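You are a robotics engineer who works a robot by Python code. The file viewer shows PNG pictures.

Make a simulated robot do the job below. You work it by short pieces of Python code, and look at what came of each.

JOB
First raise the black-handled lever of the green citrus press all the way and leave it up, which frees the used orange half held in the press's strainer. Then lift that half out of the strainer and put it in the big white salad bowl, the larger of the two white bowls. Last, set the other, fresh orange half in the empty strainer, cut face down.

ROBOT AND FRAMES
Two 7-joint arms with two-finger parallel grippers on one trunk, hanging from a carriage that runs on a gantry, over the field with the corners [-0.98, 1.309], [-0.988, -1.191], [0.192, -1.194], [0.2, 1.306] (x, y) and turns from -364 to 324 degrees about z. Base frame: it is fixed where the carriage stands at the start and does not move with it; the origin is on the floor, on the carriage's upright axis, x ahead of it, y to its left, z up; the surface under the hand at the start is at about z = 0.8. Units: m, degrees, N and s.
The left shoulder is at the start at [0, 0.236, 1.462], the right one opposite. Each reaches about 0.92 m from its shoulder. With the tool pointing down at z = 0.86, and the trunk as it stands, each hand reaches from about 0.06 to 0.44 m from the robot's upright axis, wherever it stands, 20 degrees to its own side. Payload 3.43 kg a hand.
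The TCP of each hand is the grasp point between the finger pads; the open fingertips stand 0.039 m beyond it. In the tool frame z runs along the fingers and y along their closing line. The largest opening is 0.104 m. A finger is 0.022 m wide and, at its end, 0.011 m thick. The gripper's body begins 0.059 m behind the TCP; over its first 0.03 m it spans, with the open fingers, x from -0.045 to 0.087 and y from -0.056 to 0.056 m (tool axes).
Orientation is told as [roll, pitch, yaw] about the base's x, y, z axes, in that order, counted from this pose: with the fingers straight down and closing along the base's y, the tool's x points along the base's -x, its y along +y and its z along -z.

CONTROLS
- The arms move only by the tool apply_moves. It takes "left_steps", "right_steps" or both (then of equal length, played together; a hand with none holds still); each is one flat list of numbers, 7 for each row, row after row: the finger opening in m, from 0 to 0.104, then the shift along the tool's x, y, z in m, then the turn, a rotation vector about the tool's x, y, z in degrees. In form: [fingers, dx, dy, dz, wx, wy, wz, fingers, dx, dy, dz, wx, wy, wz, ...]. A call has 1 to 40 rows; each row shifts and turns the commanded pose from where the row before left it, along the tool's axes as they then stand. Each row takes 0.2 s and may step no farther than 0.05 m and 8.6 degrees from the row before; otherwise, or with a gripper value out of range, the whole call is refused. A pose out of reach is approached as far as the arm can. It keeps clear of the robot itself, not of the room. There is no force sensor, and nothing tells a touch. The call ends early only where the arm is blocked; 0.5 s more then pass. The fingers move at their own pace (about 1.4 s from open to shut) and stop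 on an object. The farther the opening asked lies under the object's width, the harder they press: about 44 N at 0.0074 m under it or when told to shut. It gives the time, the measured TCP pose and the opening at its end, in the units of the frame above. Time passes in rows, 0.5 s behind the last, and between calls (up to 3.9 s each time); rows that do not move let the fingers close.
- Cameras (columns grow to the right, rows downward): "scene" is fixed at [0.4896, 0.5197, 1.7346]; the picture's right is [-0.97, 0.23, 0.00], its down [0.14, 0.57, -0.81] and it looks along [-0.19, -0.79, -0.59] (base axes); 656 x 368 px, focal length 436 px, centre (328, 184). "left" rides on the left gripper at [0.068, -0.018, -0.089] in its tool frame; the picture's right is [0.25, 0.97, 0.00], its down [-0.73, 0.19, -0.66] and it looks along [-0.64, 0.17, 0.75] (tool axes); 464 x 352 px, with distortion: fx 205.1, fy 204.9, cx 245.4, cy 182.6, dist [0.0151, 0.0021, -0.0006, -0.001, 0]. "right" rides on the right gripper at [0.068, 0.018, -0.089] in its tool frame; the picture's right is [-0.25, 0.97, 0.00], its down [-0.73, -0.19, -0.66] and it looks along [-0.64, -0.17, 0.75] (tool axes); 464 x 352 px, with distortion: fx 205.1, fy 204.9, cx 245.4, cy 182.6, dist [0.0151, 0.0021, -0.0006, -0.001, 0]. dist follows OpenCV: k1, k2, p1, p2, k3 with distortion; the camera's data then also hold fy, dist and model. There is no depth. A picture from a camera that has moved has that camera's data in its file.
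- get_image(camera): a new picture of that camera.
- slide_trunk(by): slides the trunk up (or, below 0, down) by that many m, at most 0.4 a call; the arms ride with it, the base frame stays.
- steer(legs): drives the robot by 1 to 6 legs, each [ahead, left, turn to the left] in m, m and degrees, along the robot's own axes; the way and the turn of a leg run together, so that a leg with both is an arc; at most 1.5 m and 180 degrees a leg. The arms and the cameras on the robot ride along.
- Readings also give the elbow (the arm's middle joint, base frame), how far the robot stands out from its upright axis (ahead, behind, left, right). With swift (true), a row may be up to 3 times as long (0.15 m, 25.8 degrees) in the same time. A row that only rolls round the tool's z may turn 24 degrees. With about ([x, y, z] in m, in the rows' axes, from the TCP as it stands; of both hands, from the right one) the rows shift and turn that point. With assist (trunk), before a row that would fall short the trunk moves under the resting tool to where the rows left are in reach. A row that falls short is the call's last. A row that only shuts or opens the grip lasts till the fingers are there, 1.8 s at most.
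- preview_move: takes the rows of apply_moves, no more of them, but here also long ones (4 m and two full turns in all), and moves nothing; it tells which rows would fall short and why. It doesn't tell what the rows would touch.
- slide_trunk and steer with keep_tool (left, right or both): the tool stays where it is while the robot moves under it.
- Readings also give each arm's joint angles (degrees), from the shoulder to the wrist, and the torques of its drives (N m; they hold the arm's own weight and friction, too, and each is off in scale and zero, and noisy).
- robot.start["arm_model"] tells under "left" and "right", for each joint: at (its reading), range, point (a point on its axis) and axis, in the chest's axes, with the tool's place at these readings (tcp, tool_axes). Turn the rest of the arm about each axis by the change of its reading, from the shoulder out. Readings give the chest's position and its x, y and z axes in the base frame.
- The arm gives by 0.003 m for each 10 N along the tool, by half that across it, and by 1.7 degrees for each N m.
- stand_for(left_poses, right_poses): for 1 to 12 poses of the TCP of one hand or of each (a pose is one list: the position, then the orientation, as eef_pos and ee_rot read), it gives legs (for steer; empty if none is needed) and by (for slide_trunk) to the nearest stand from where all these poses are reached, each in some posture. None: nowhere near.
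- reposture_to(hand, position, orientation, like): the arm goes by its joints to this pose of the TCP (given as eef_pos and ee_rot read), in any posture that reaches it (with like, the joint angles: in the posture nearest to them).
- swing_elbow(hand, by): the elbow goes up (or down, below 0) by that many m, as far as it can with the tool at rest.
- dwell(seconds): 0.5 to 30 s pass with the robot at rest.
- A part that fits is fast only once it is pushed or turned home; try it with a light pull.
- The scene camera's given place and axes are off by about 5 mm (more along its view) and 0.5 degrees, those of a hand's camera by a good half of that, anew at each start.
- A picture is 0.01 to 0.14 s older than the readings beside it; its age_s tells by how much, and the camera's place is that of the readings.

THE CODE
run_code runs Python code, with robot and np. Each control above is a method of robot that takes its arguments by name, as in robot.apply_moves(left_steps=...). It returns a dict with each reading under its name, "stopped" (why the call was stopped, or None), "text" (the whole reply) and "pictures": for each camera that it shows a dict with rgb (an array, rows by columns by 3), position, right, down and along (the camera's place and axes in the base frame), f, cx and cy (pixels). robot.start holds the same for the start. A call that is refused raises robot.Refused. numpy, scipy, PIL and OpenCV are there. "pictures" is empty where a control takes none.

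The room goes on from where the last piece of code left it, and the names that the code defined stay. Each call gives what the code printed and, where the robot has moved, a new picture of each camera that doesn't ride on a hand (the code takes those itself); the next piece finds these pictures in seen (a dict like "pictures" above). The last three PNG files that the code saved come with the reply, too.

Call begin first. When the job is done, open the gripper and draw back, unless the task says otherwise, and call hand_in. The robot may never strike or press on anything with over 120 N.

Request:
begin()

```text
The code runs in /workdir/runs/start0.
time_s: 0.0
left_eef_pos: [0.4732, -0.0588, 1.0006]
left_ee_rot: [0.0, 0.0, -0.1]
left_width: 0.1037
left_joint angles: [-31.9, 27.0, -0.5, 73.0, 43.0, -123.6, 74.9]
left_joint torques: [1.08, 19.95, 13.08, 11.17, 0.05, 0.07, -0.08]
left_elbow: [0.1504, 0.1428, 1.1925]
right_eef_pos: [0.3548, -0.4825, 1.0]
right_ee_rot: [0.1, -0.1, 0.0]
right_width: 0.1042
right_joint angles: [34.8, -10.1, 28.4, 85.5, 132.5, 130.7, 97.7]
right_joint torques: [0.07, 14.55, 18.02, 13.78, 0.06, 0.1, -0.12]
right_elbow: [0.0479, -0.268, 1.1613]
trunk travel left (down, up): [-0.475, 0.165]
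robot x, y, heading: [-0.0012, 0.0004, -0.1]
stands out: [0.53, 0.107, 0.334, 0.549]
chest position: [0.0004, -0.0002, 1.4615]
chest axes: [[1.0, 0.0, 0.0], [0.0, 1.0, 0.0], [0.0, 0.0, 1.0]]
at 0 s; pictures: scene
```

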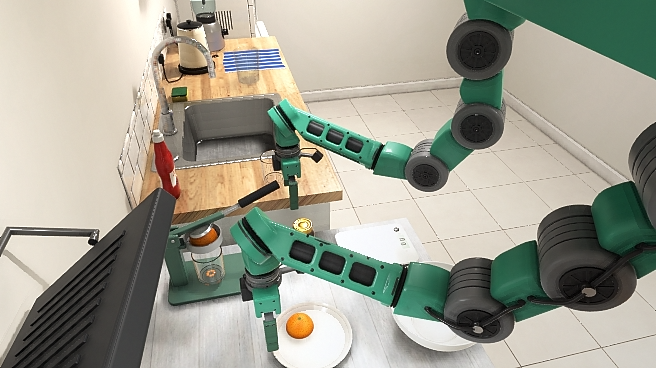

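```python
from PIL import Image
import json
print(robot.start.keys())
for k,v in robot.start.items():
    if k not in('pictures','text'): print(k, v)
def save(p,name,scale=2):
    im=Image.fromarray(p['rgb']); im=im.resize((im.width*scale,im.height*scale),Image.LANCZOS); im.save(name)
r=robot.get_image(camera='left'); L0=r['pictures']['left']; save(L0,'l.png')
print({k:v for k,v in L0.items() if k!='rgb'})
r=robot.get_image(camera='right'); R0=r['pictures']['right']; save(R0,'r.png')
S0=robot.start['pictures']['scene']; save(S0,'s.png',3)
print({k:v for k,v in S0.items() if k!='rgb'})
```

```text
dict_keys(['stopped', 'text', 'time_s', 'left_eef_pos', 'left_ee_rot', 'left_width', 'left_joint angles', 'left_joint torques', 'left_elbow', 'right_eef_pos', 'right_ee_rot', 'right_width', 'right_joint angles', 'right_joint torques', 'right_elbow', 'trunk travel left (down, up)', 'robot x, y, heading', 'stands out', 'chest position', 'chest axes', 'pictures', 'arm_model'])
stopped None
time_s 0.0
left_eef_pos [0.4732, -0.0588, 1.0006]
left_ee_rot [0.0, 0.0, -0.1]
left_width 0.1037
left_joint angles [-31.9, 27.0, -0.5, 73.0, 43.0, -123.6, 74.9]
left_joint torques [1.08, 19.95, 13.08, 11.17, 0.05, 0.07, -0.08]
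left_elbow [0.1504, 0.1428, 1.1925]
right_eef_pos [0.3548, -0.4825, 1.0]
right_ee_rot [0.1, -0.1, 0.0]
right_width 0.1042
right_joint angles [34.8, -10.1, 28.4, 85.5, 132.5, 130.7, 97.7]
right_joint torques [0.07, 14.55, 18.02, 13.78, 0.06, 0.1, -0.12]
right_elbow [0.0479, -0.268, 1.1613]
trunk travel left (down, up) [-0.475, 0.165]
robot x, y, heading [-0.0012, 0.0004, -0.1]
stands out [0.53, 0.107, 0.334, 0.549]
chest position [0.0004, -0.0002, 1.4615]
chest axes [[1.0, 0.0, 0.0], [0.0, 1.0, 0.0], [0.0, 0.0, 1.0]]
arm_model {'left': {'at': [-31.92, 27.01, -0.51, 72.98, 42.96, -123.55, 74.93], 'range': [[-107.0, 107.0], [-66.0, 124.0], [-26.0, 95.0], [2.0, 147.0], [-164.0, 164.0], [-164.0, 164.0], [-172.0, 172.0]], 'point': [[0.0, 0.2359, 0.1028], [0.0, 0.2359, 0.0], [0.0623, 0.1971, -0.144], [0.1521, 0.1412, -0.272], [0.2582, 0.0751, -0.2892], [0.4726, -0.0585, -0.247], [0.4726, -0.0585, -0.317]], 'axis': [[0.0, 0.0, 1.0], [-0.5287, -0.8488, 0.0], [-0.5287, -0.8488, 0.0], [-0.5287, -0.8488, 0.0], [-0.8372, 0.5215, -0.1647], [-0.8363, -0.2257, 0.4996], [-0.0006, -0.0001, 1.0]], 'slides': [False, False, False, False, False, False, False], 'tcp': [0.4727, -0.0584, -0.4615], 'tool_axes': [[-1.0, -0.0006, -0.0006], [-0.0006, 1.0, 0.0001], [0.0006, 0.0001, -1.0]]}, 'right': {'at': [34.82, -10.06, 28.39, 85.51, 132.51, 130.74, 97.69], 'range': [[-107.0, 107.0], [-66.0, 124.0], [-26.0, 95.0], [2.0, 147.0], [-164.0, 164.0], [-164.0, 164.0], [-172.0, 172.0]], 'point': [[0.0, -0.2359, 0.1028], [0.0, -0.2359, 0.0], [-0.0232, -0.2198, -0.1592], [0.0478, -0.2692, -0.3009], [0.1512, -0.3411, -0.3085], [0.3554, -0.4831, -0.2472], [0.3554, -0.4831, -0.3172]], 'axis': [[0.0, 0.0, -1.0], [-0.571, -0.8209, 0.0], [-0.571, -0.8209, 0.0], [-0.571, -0.8209, 0.0], [0.7971, -0.5545, 0.2392], [0.8582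, 0.1159, -0.5001], [0.0001, 0.0, -1.0]], 'slides': [False, False, False, False, False, False, False], 'tcp': [0.3554, -0.4831, -0.4617], 'tool_axes': [[-1.0, 0.0, -0.0001], [0.0, 1.0, 0.0], [0.0001, 0.0, -1.0]]}}
{'position': array([ 0.404 , -0.076 ,  1.0904]), 'right': array([-0.253 ,  0.9674, -0.001 ]), 'down': array([0.7279, 0.1911, 0.6585]), 'along': array([ 0.6372,  0.1658, -0.7527]), 'f': 205.1, 'cx': 245.4, 'cy': 182.6, 'fy': 204.9, 'dist': array([ 0.0151,  0.0021, -0.0006, -0.001 ,  0.    ]), 'model': 'radial', 'age_s': 0.031}
{'position': array([0.4896, 0.5197, 1.7346]), 'right': array([-0.9732,  0.2298,  0.    ]), 'down': array([ 0.1353,  0.573 , -0.8083]), 'along': array([-0.1858, -0.7867, -0.5888]), 'f': 435.9, 'cx': 328.0, 'cy': 184.0, 'age_s': 0.037}
at 0 s; pictures: l.png, r.png, s.png
```

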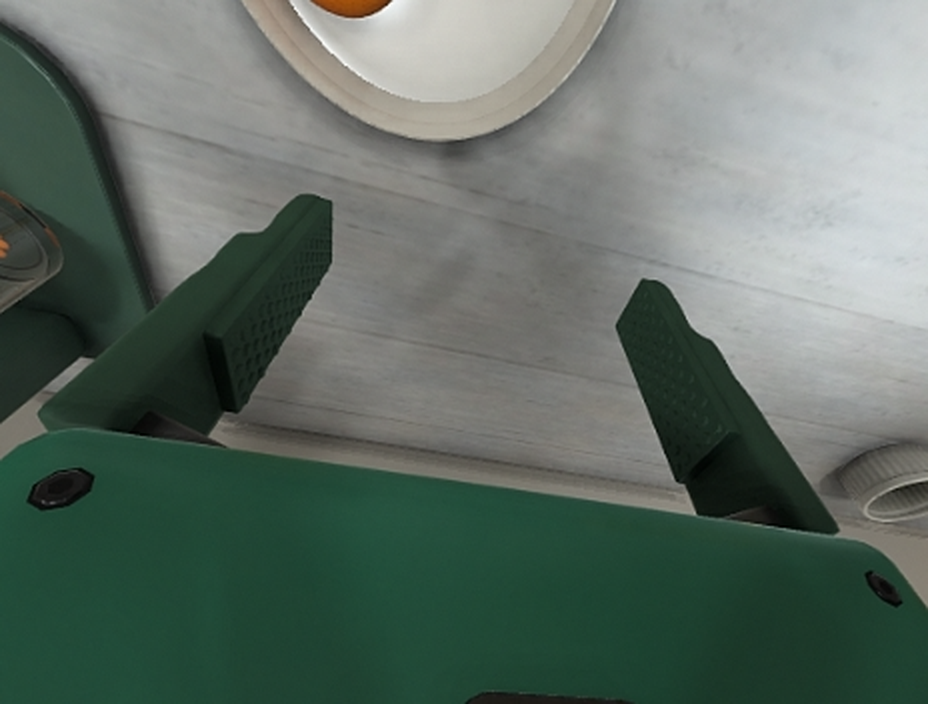

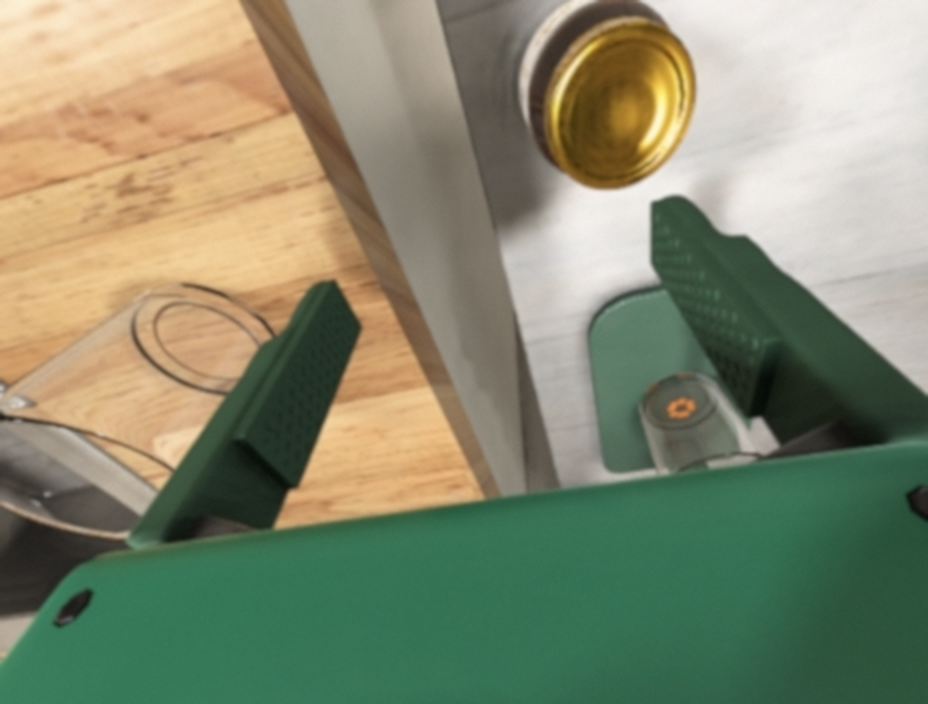

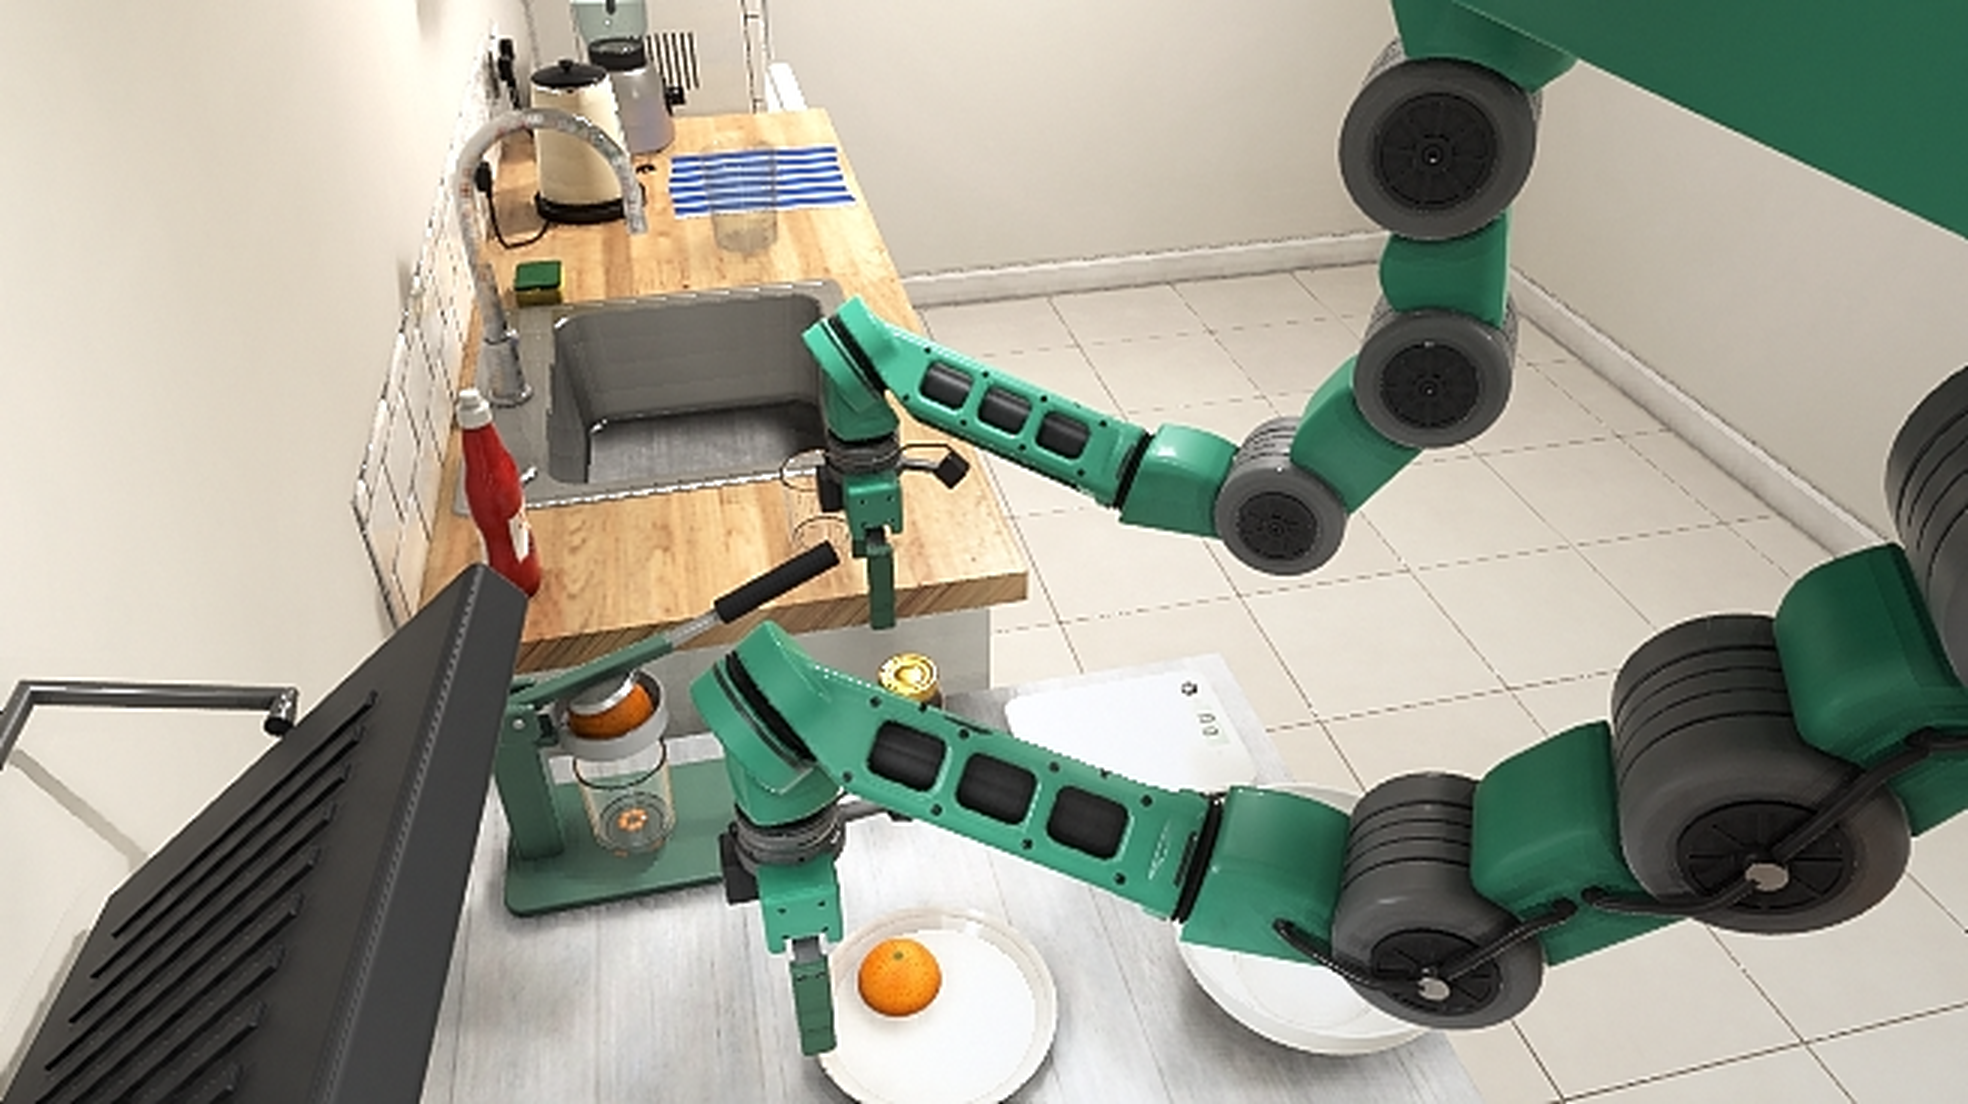

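```python
import cv2
from scipy.spatial.transform import Rotation as Rot
from PIL import ImageDraw
np.set_printoptions(precision=4,suppress=True)
def ray(p,u,v):
    if 'dist' in p:
        K=np.array([[p['f'],0,p['cx']],[0,p['fy'],p['cy']],[0,0,1]])
        x,y=cv2.undistortPoints(np.array([[[u,v]]],float),K,np.array(p['dist']))[0,0]
    else: x,y=(u-p['cx'])/p['f'],(v-p['cy'])/p['f']
    d=np.array(p['along'])+x*np.array(p['right'])+y*np.array(p['down'])
    return np.array(p['position']),d/np.linalg.norm(d)
def onz(p,u,v,z):
    o,d=ray(p,u,v); return o+d*(z-o[2])/d[2]
def onplane(p,u,v,p0,n):
    o,d=ray(p,u,v); return o+d*np.dot(np.array(p0)-o,n)/np.dot(d,n)
def proj(p,X):
    X=np.atleast_2d(X)-np.array(p['position'])
    c=np.stack([X@p['right'],X@p['down'],X@p['along']],1)
    if 'dist' in p:
        K=np.array([[p['f'],0,p['cx']],[0,p['fy'],p['cy']],[0,0,1]])
        return cv2.projectPoints(c,np.zeros(3),np.zeros(3),K,np.array(p['dist']))[0][:,0]
    return np.stack([p['cx']+p['f']*c[:,0]/c[:,2],p['cy']+p['f']*c[:,1]/c[:,2]],1)
def tri(*obs):
    A=np.zeros((3,3));b=np.zeros(3);rs=[]
    for p,u,v in obs:
        o,d=ray(p,u,v);M=np.eye(3)-np.outer(d,d);A+=M;b+=M@o;rs.append((o,M))
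    X=np.linalg.solve(A,b)
    return X,[round(float(np.linalg.norm(M@(X-o))),4) for o,M in rs]
def crop(p,name,box,scale=6,grid=10):
    im=Image.fromarray(p['rgb']).crop(box); im=im.resize((im.width*scale,im.height*scale),Image.BICUBIC)
    d=ImageDraw.Draw(im)
    if grid:
      for x in range((box[0]//grid+1)*grid,box[2],grid):
        X=(x-box[0]+.5)*scale; d.line([(X,0),(X,6)],fill=(255,0,0)); 
        if x%(2*grid)==0: d.text((X-8,8),str(x),fill=(255,0,0))
      for y in range((box[1]//grid+1)*grid,box[3],grid):
        Y=(y-box[1]+.5)*scale; d.line([(0,Y),(6,Y)],fill=(255,0,0)); 
        if y%(2*grid)==0: d.text((8,Y-5),str(y),fill=(255,0,0))
    im.save(name)
for n,uv in dict(fresh=(300,330),plate=(311,335),base_fl=(170,304),base_fr=(243,292),glass=(210,273),bowl=(440,320),jar=(303,235)).items(): print(n,onz(S0,*uv,0.8))
print(tri((S0,210.5,273.5),(R0,340.5,204)))
print(tri((S0,303,225),(R0,310,52)))
crop(S0,'s.png',(150,160,310,320),7)
```

```text
fresh [ 0.4048 -0.1431  0.8   ]
plate [ 0.381  -0.1227  0.8   ]
base_fl [ 0.7248 -0.3008  0.8   ]
base_fr [ 0.534 -0.297  0.8  ]
glass [ 0.6201 -0.3877  0.8   ]
bowl [ 0.0521 -0.0903  0.8   ]
jar [ 0.3335 -0.4826  0.8   ]
(array([ 0.6137, -0.3615,  0.8215]), [0.0029, 0.0029])
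(array([ 0.3351, -0.4215,  0.8932]), [0.0066, 0.0066])
at 0 s; pictures: s.png
```

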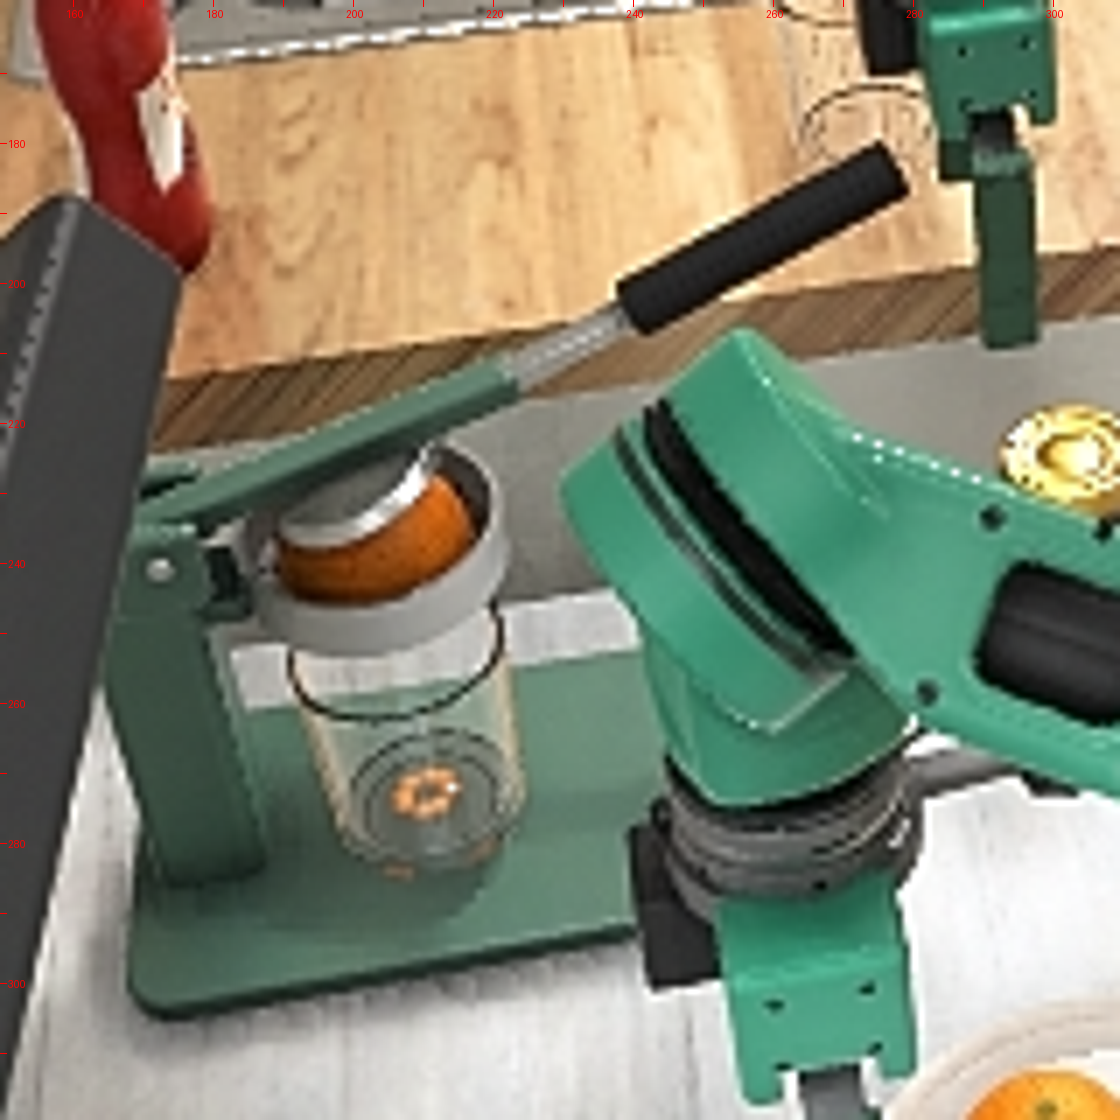

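```python
RREF=np.diag([-1.,1,-1])
def Rof(rpy): return Rot.from_euler('xyz',rpy,degrees=True).as_matrix()@RREF
def rpyof(R): return Rot.from_matrix(R@RREF).as_euler('xyz',degrees=True)
ST=dict(robot.start)
GR={'left':0.104,'right':0.104}
def upd(r):
    for k,v in r.items():
        if k not in('pictures',): ST[k]=v
    return r
def pose(h): return np.array(ST[h+'_eef_pos'],float),Rof(ST[h+'_ee_rot'])
def rows_for(h,wps,step=0.03,ang=6,start=None):
    p,R=start if start else pose(h); rows=[]
    for wp in wps:
        P,Q=np.array(wp[0],float),wp[1]
        g=wp[2] if len(wp)>2 else GR[h]
        if np.shape(Q)==(3,): Q=Rof(Q)
        rv=Rot.from_matrix(R.T@Q).as_rotvec()
        n=max(1,int(np.ceil(np.linalg.norm(P-p)/step)),int(np.ceil(np.degrees(np.linalg.norm(rv))/ang)))
        dp=(P-p)/n
        for i in range(n):
            rows.append([g,*(R.T@dp),*np.degrees(rv/n)])
            R=R@Rot.from_rotvec(rv/n).as_matrix(); p=p+dp
    return rows
def flat(rows): return [float(x) for r in rows for x in r]
def show(h):
    print(h,'pos',ST[h+'_eef_pos'],'rot',ST[h+'_ee_rot'],'w',ST[h+'_width'],'q',ST[h+'_joint angles'],'tau',ST[h+'_joint torques'],'elb',ST[h+'_elbow'],'chest',ST['chest position'],'stop',ST['stopped'])
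def prev(h,wps,**k):
    rows=rows_for(h,wps,**k)
    if len(rows)>40: rows=rows_for(h,wps,step=0.1,ang=20)
    r=robot.preview_move(**{h+'_steps':flat(rows)}); print(r['text']); return r
def go(h,wps,step=0.03,ang=6,**kw):
    rows=rows_for(h,wps,step,ang)
    for i in range(0,len(rows),40):
        r=upd(robot.apply_moves(**{h+'_steps':flat(rows[i:i+40])},**kw))
        if r['stopped']: print(r['text']); break
    GR[h]=rows[-1][0]
    show(h); return r
def grip(h,g):
    GR[h]=g; r=upd(robot.apply_moves(**{h+'_steps':[g,0,0,0,0,0,0]})); show(h); return r
def pic(c,name=None,scale=2):
    p=robot.get_image(camera=c)['pictures'][c]
    if name: save(p,name,scale)
    return p
prev('left',[([0.36,-0.04,1.12],[0,-45,0])])
```

```text
every row is in reach
at 0 s; pictures: scene
```

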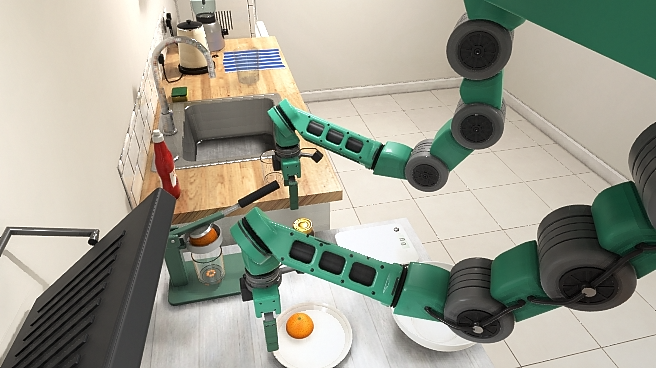

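```python
go('left',[([0.38,-0.04,1.12],[0,-35,0])])
L1=pic('left'); 
def saver(p,name,scale=2):
    im=Image.fromarray(p['rgb'][::-1,::-1]); im=im.resize((im.width*scale,im.height*scale),Image.LANCZOS); im.save(name)
saver(L1,'l.png')
```

```text
left pos [0.3798, -0.039, 1.1199] rot [-0.1, -35.0, 0.0] w 0.1037 q [-47.0, -5.2, 8.2, 116.8, 13.3, -115.0, 77.6] tau [1.0, 11.25, 9.7, 10.58, -0.4, 0.01, -0.05] elb [0.0225, 0.2128, 1.1404] chest [0.0003, -0.0002, 1.4615] stop None
at 2 s; pictures: scene, l.png
```

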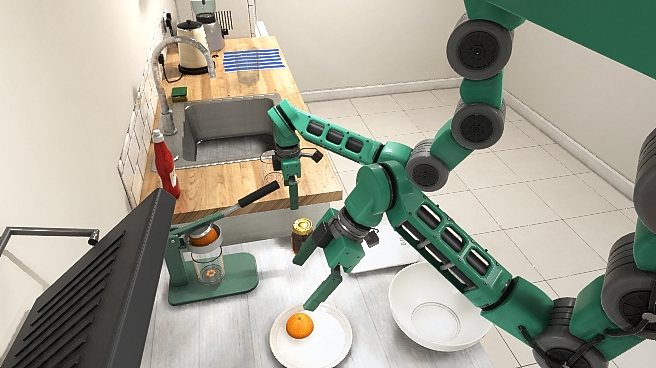

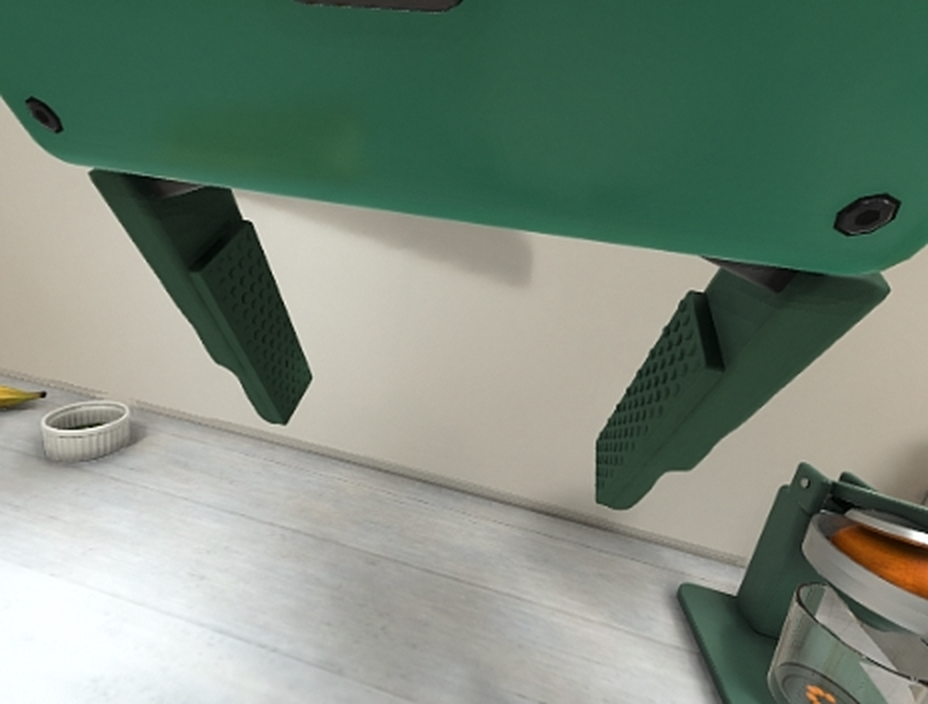

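```python
prev('left',[([0.40,-0.04,1.16],[0,-75,0])])
go('left',[([0.40,-0.04,1.16],[0,-75,0])])
L2=pic('left'); saver(L2,'l.png')
```

```text
every row is in reach
left pos [0.4006, -0.04, 1.1597] rot [0.1, -74.9, 0.1] w 0.1037 q [-55.3, -13.1, 1.4, 119.2, -41.5, -75.2, 82.2] tau [0.6, 8.88, 8.34, 11.93, -1.12, 0.04, -0.02] elb [-0.0193, 0.264, 1.1378] chest [0.0004, -0.0002, 1.4615] stop None
at 4 s; pictures: scene, l.png
```

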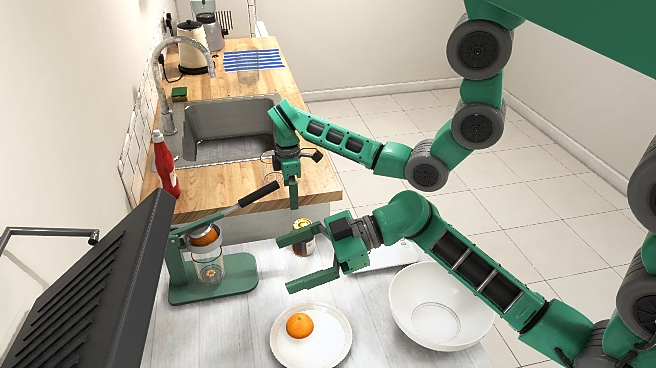

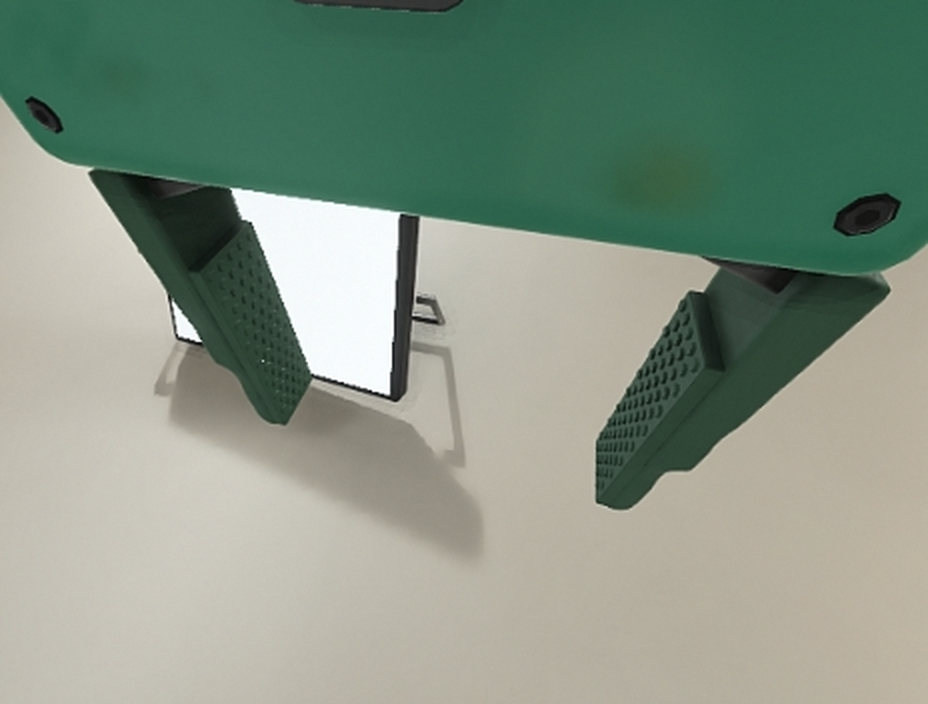

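```python
def un(u,v,s=2): return (463-(u+.5)/s+.5, 351-(v+.5)/s+.5)
for uv in [(400,400),(175,340),(415,215),(440,322)]:
    print(uv,[onplane(L2,*un(*uv),[x,0,0],[1,0,0]) for x in (0.6,0.7,0.8)])
wp=[([0.48,-0.10,1.12],[0,-35,-70])]
prev('left',wp)
```

```text
(400, 400) [array([0.6   , 0.014 , 1.2015]), array([0.7   , 0.0377, 1.229 ]), array([0.8   , 0.0614, 1.2565])]
(175, 340) [array([0.6   , 0.2218, 1.2103]), array([0.7   , 0.3138, 1.2407]), array([0.8   , 0.4058, 1.2711])]
(415, 215) [array([0.6   , 0.0526, 1.3862]), array([0.7   , 0.089 , 1.4743]), array([0.8   , 0.1254, 1.5624])]
(440, 322) [array([ 0.6   , -0.0001,  1.275 ]), array([0.7   , 0.0191, 1.3266]), array([0.8   , 0.0382, 1.3783])]
every row is in reach
at 4 s; pictures: scene
```

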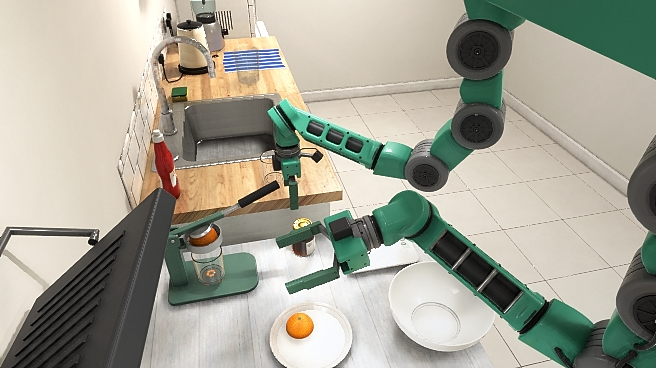

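```python
go('left',wp)
L3=pic('left'); saver(L3,'l.png',3)
```

```text
left pos [0.4789, -0.1, 1.1202] rot [-0.3, -35.1, -69.9] w 0.1037 q [-26.8, 12.2, 10.9, 92.0, 57.4, -107.0, -4.2] tau [0.55, 17.0, 12.64, 10.96, 0.37, 0.74, -0.03] elb [0.1178, 0.1746, 1.1687] chest [0.0002, -0.0001, 1.4615] stop None
at 7 s; pictures: scene, l.png
```

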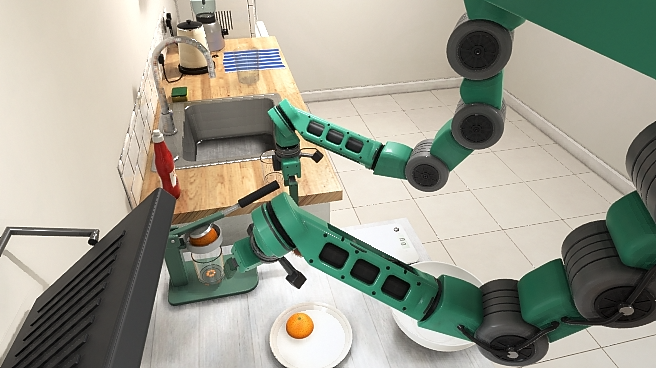

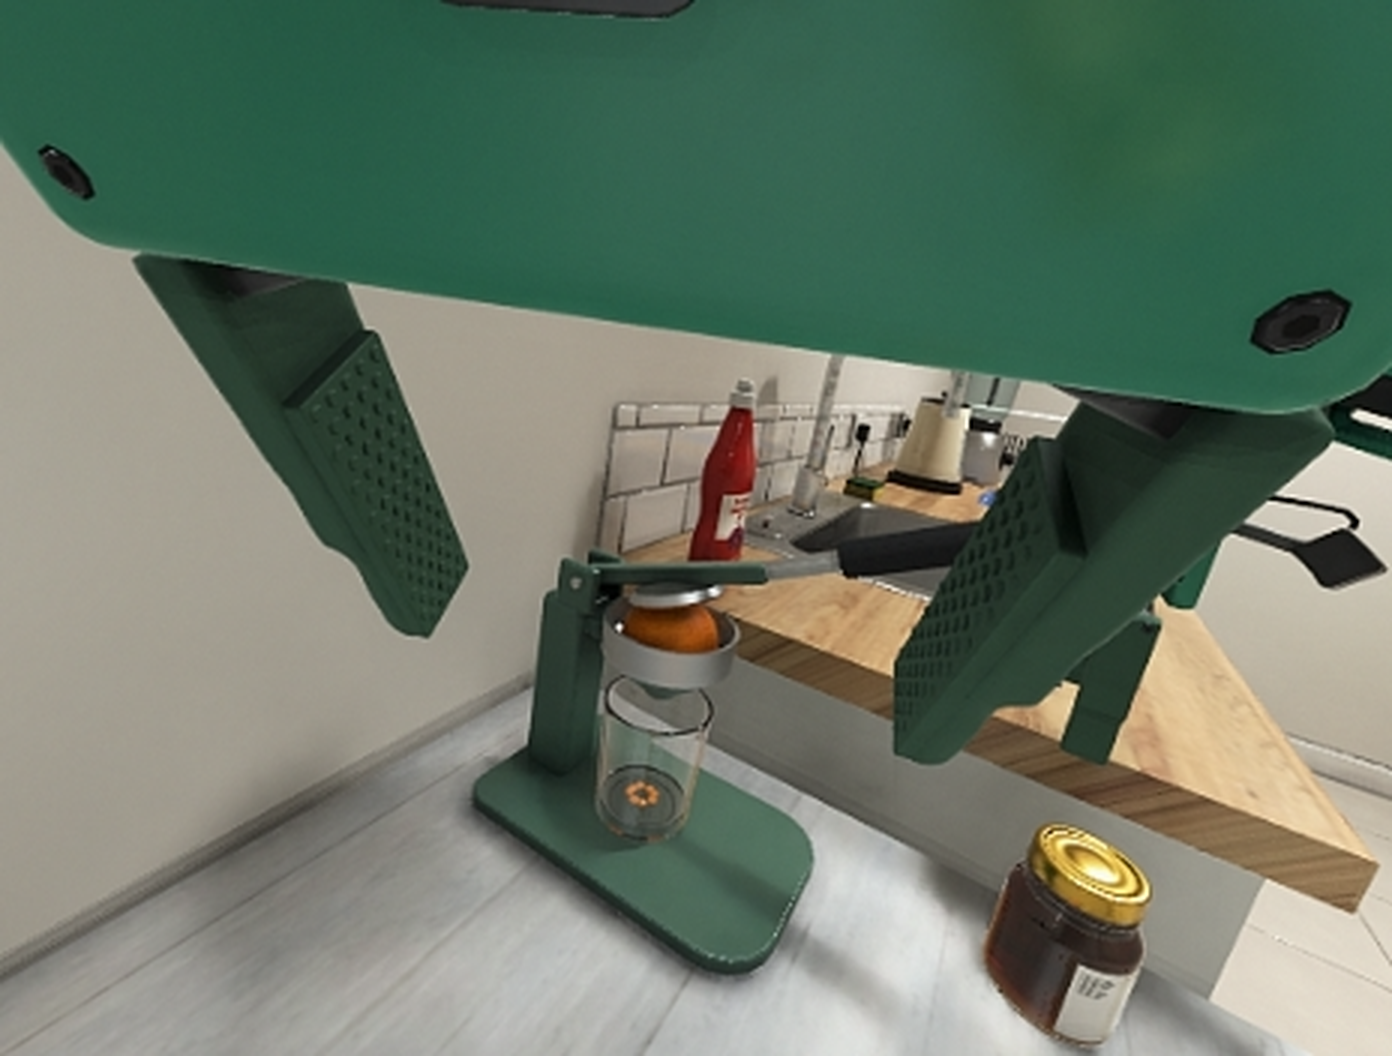

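```python
go('right',[([0.34,-0.4825,1.12],[0,0,0]),([0.22,-0.52,1.15],[0,0,0])])
S1=seen['scene']
wp=[([0.58,-0.16,1.06],[0,-40,-90])]
prev('left',wp)
```

```text
right pos [0.2194, -0.5191, 1.1494] rot [0.1, -0.2, 0.0] w 0.1042 q [52.2, -46.3, 79.6, 82.0, 114.5, 154.4, 62.2] tau [-0.07, 9.06, 19.88, 12.59, -0.03, 0.17, -0.17] elb [0.0022, -0.2392, 1.2362] chest [0.0005, 0.0014, 1.4634] stop None
every row is in reach
at 10 s; pictures: scene
```

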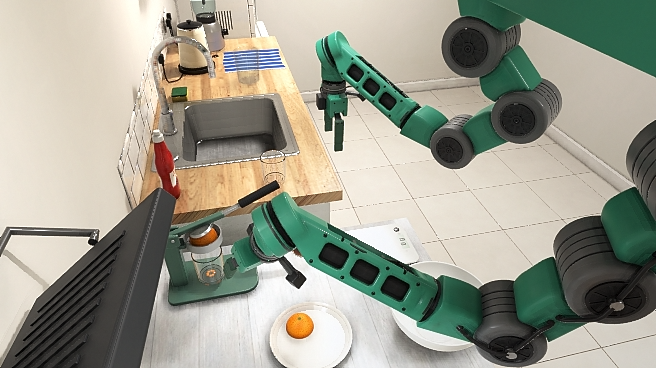

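```python
print('glass bottom',tri((S0,273,179),(R0,101,170)))
print('counter corner',tri((S0,342,190.5),(L3,*un(1378,862,3))))
print('ketchup top',tri((S0,157,131),(L3,*un(744,380,3))))
print('hinge pin',tri((S0,172,240.8),(L3,*un(575,582,3))))
print('handle inner',tri((S0,239.5,203.3),(L3,*un(840,560,3))))
print('green end',tri((S0,222,214),(L3,*un(766,572,3))))
print('juice',tri((S0,210,272.5),(L3,*un(642,794,3))))
go('left',[([0.56,-0.17,1.05],[0,-35,-90])])
L4=pic('left'); saver(L4,'l.png',3)
```

```text
glass bottom (array([ 0.3943, -0.6783,  0.8864]), [0.0033, 0.0033])
counter corner (array([ 0.198 , -0.513 ,  0.9264]), [0.0039, 0.0039])
ketchup top (array([ 0.7082, -0.6504,  1.1305]), [0.0037, 0.0037])
hinge pin (array([ 0.6867, -0.3575,  0.9716]), [0.003, 0.003])
handle inner (array([ 0.5057, -0.376 ,  1.0445]), [0.004, 0.004])
green end (array([ 0.5518, -0.3771,  1.0197]), [0.0061, 0.0061])
juice (array([ 0.6212, -0.4011,  0.7906]), [0.0017, 0.0017])
left pos [0.5592, -0.1708, 1.0491] rot [0.3, -35.1, -90.4] w 0.1037 q [-26.8, 47.2, -8.7, 53.3, 58.8, -91.1, -39.7] tau [-0.03, 23.8, 13.89, 11.39, 0.58, 0.63, -0.11] elb [0.2219, 0.1258, 1.2507] chest [0.0005, 0.0014, 1.4634] stop None
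at 11 s; pictures: scene, l.png
```

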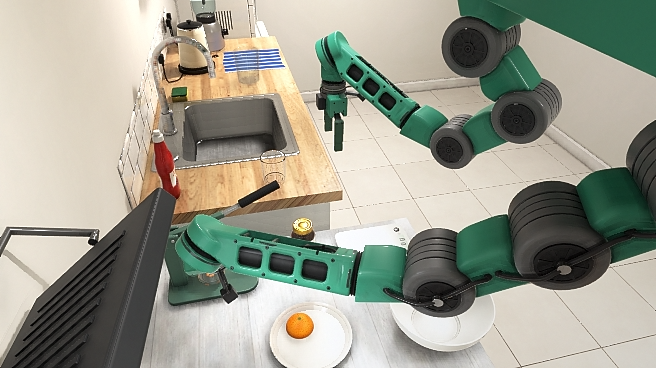

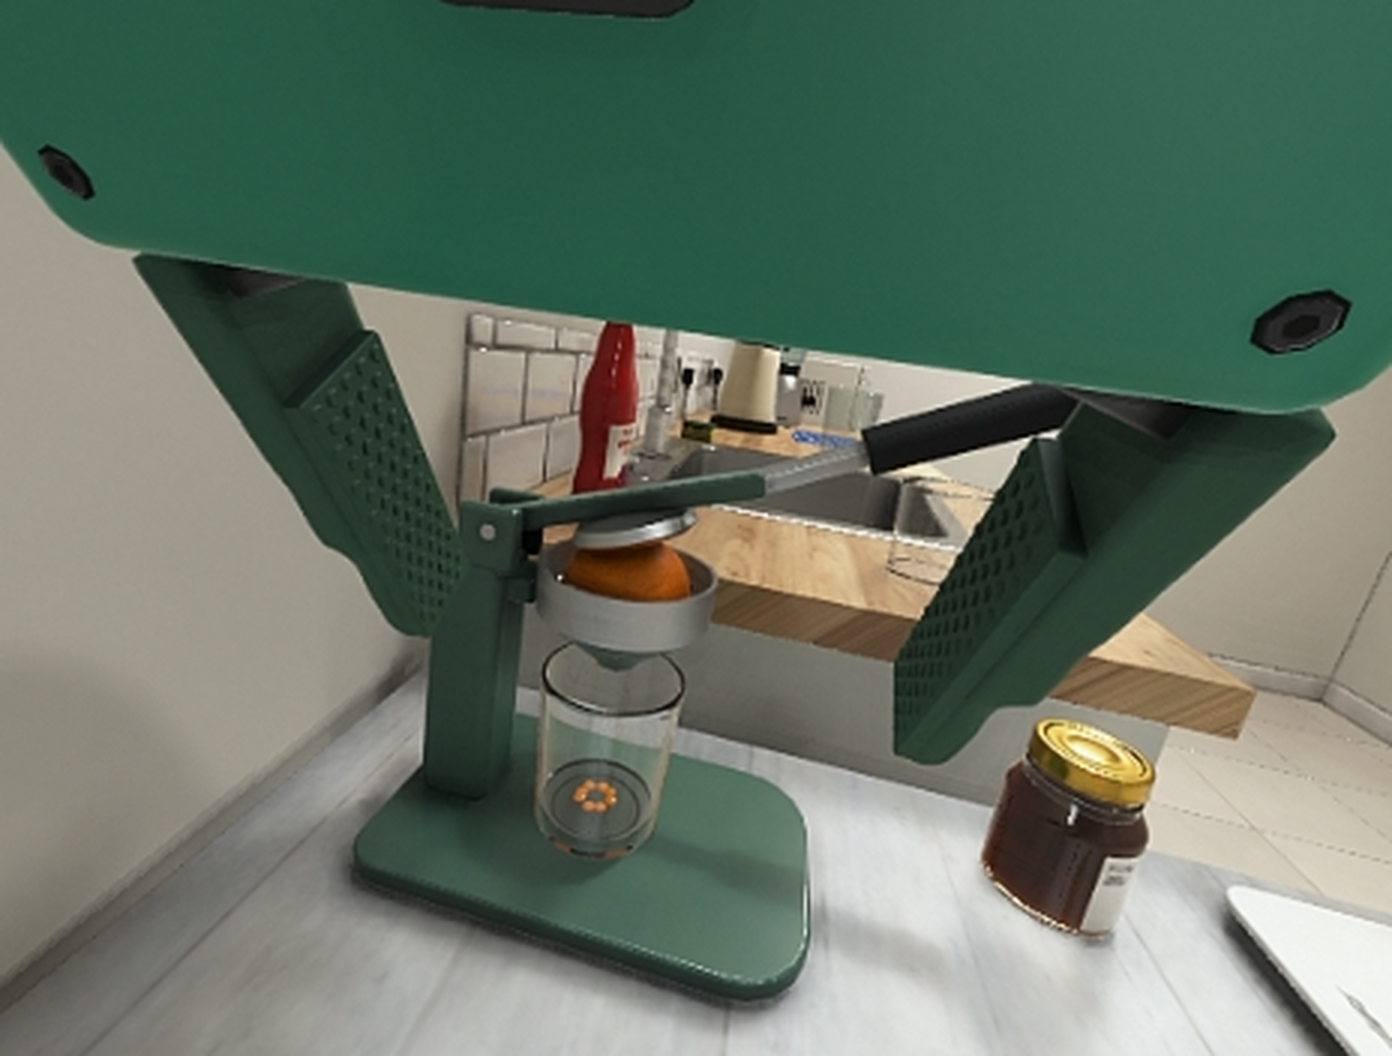

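```python
go('left',[([0.45,-0.12,1.12],[0,-30,-45])])
r=upd(robot.steer(legs=[[0.05,-0.2,0]],keep_tool='left')); print(r['text'])
wp=[([0.42,-0.22,1.16],[0,-15,-25])]
prev('left',wp)
```

```text
left pos [0.4513, -0.1196, 1.1209] rot [0.3, -29.9, -44.8] w 0.1037 q [-36.9, 12.0, 5.8, 100.2, 37.8, -107.2, 27.2] tau [1.39, 16.82, 11.05, 10.82, 0.18, 0.42, -0.24] elb [0.0923, 0.1633, 1.1625] chest [0.0005, 0.0014, 1.4634] stop None
time_s: 18.0
left_eef_pos: [0.4514, -0.1193, 1.1205]
left_ee_rot: [0.1, -29.7, -45.0]
left_width: 0.1037
left_joint angles: [-14.0, -13.1, 10.6, 123.8, 53.6, -116.6, 12.8]
left_joint torques: [0.58, 9.25, 9.7, 10.54, 0.19, 0.5, -0.02]
left_elbow: [0.0463, 0.0386, 1.142]
right_eef_pos: [0.2705, -0.7186, 1.1483]
right_ee_rot: [0.1, -0.1, -0.1]
right_width: 0.1042
right_joint angles: [52.1, -46.2, 79.6, 81.8, 114.4, 154.5, 62.2]
right_joint torques: [0.01, 8.4, 19.63, 12.8, 0.03, 0.1, -0.12]
right_elbow: [0.0548, -0.436, 1.2384]
trunk travel left (down, up): [-0.477, 0.163]
robot x, y, heading: [0.0544, -0.1966, -0.1]
stands out: [0.466, 0.158, 0.322, 0.586]
chest position: [0.0507, -0.1982, 1.4634]
chest axes: [[1.0, -0.0014, 0.0001], [0.0014, 1.0, -0.0001], [-0.0001, 0.0001, 1.0]]
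every row is in reach
at 18 s; pictures: scene
```

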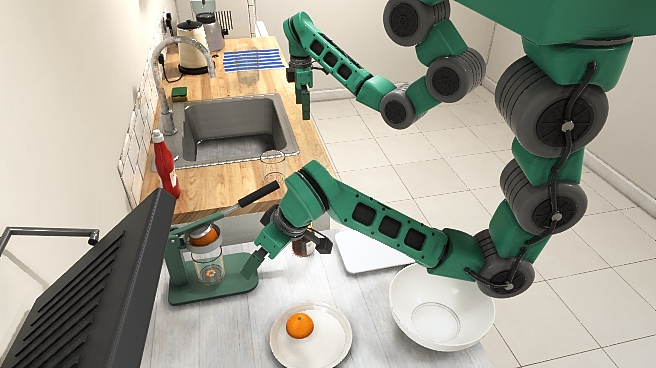

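```python
S2=seen['scene']
go('left',[([0.42,-0.22,1.17],[0,-10,-40])])
L5=pic('left'); saver(L5,'l5.png',3)
wp=[([0.38,-0.40,1.2],[0,-5,0])]
prev('left',wp)
```

```text
left pos [0.4194, -0.2179, 1.1687] rot [0.1, -10.2, -40.1] w 0.1037 q [-34.5, -6.4, 34.8, 99.7, 74.7, -163.4, 68.7] tau [1.98, 14.26, 10.6, 10.06, 0.08, 0.23, -0.1] elb [0.1249, -0.0148, 1.1796] chest [0.0504, -0.198, 1.4634] stop None
every row is in reach
at 19 s; pictures: scene, l5.png
```

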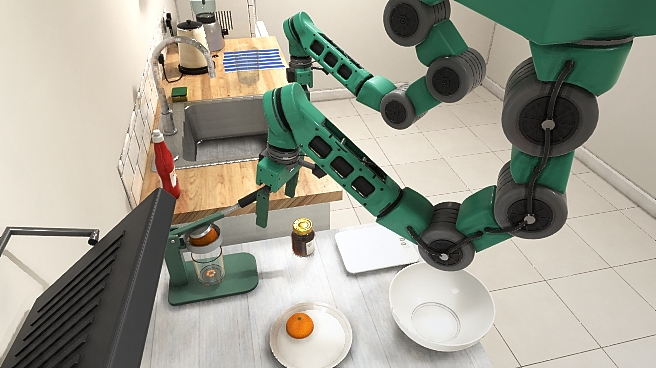

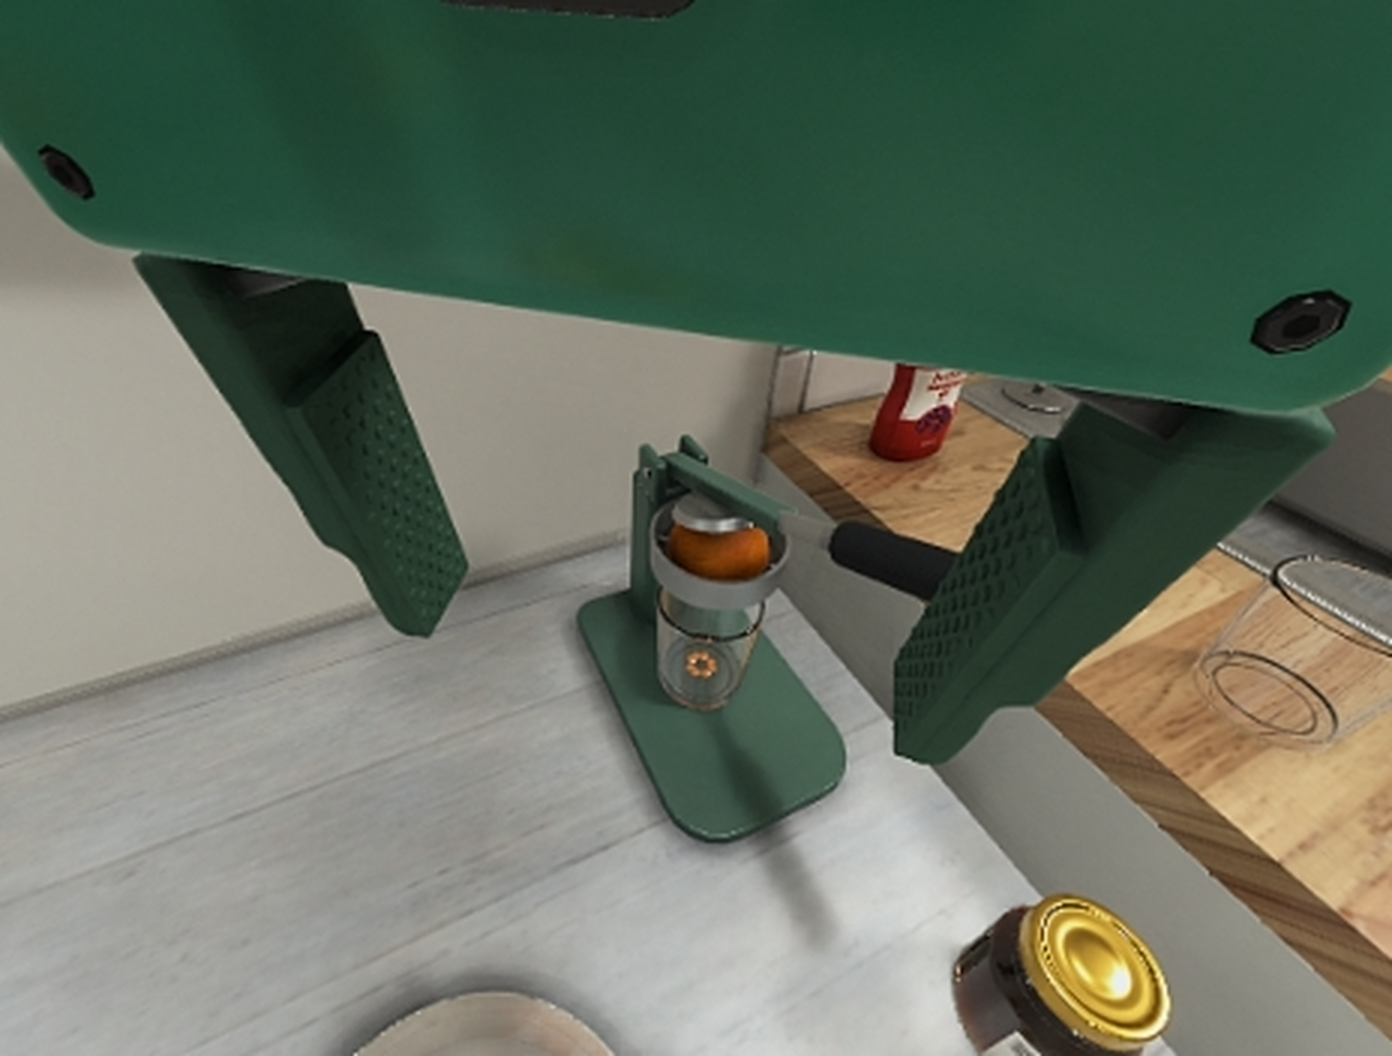

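```python
r=upd(robot.slide_trunk(by=0.12,keep_tool='left')); show('left')
go('left',[([0.39,-0.36,1.19],[0,-10,-10])])
L6=pic('left'); saver(L6,'l6.png',3)
```

```text
left pos [0.4196, -0.219, 1.1694] rot [0.2, -10.3, -40.0] w 0.1037 q [-34.3, -10.7, 28.8, 97.7, 50.5, -133.7, 44.2] tau [0.89, 11.5, 11.49, 11.94, 0.05, 0.07, -0.08] elb [0.0965, 0.0039, 1.2505] chest [0.0493, -0.1981, 1.5511] stop None
left pos [0.3892, -0.3602, 1.1915] rot [0.2, -10.2, -9.9] w 0.1037 q [-52.4, 3.0, 34.0, 77.0, 43.5, -135.4, 90.7] tau [1.67, 15.92, 13.13, 11.24, -0.07, -0.02, -0.05] elb [0.1307, -0.0723, 1.2826] chest [0.0493, -0.1979, 1.5511] stop None
at 25 s; pictures: scene, l6.png
```

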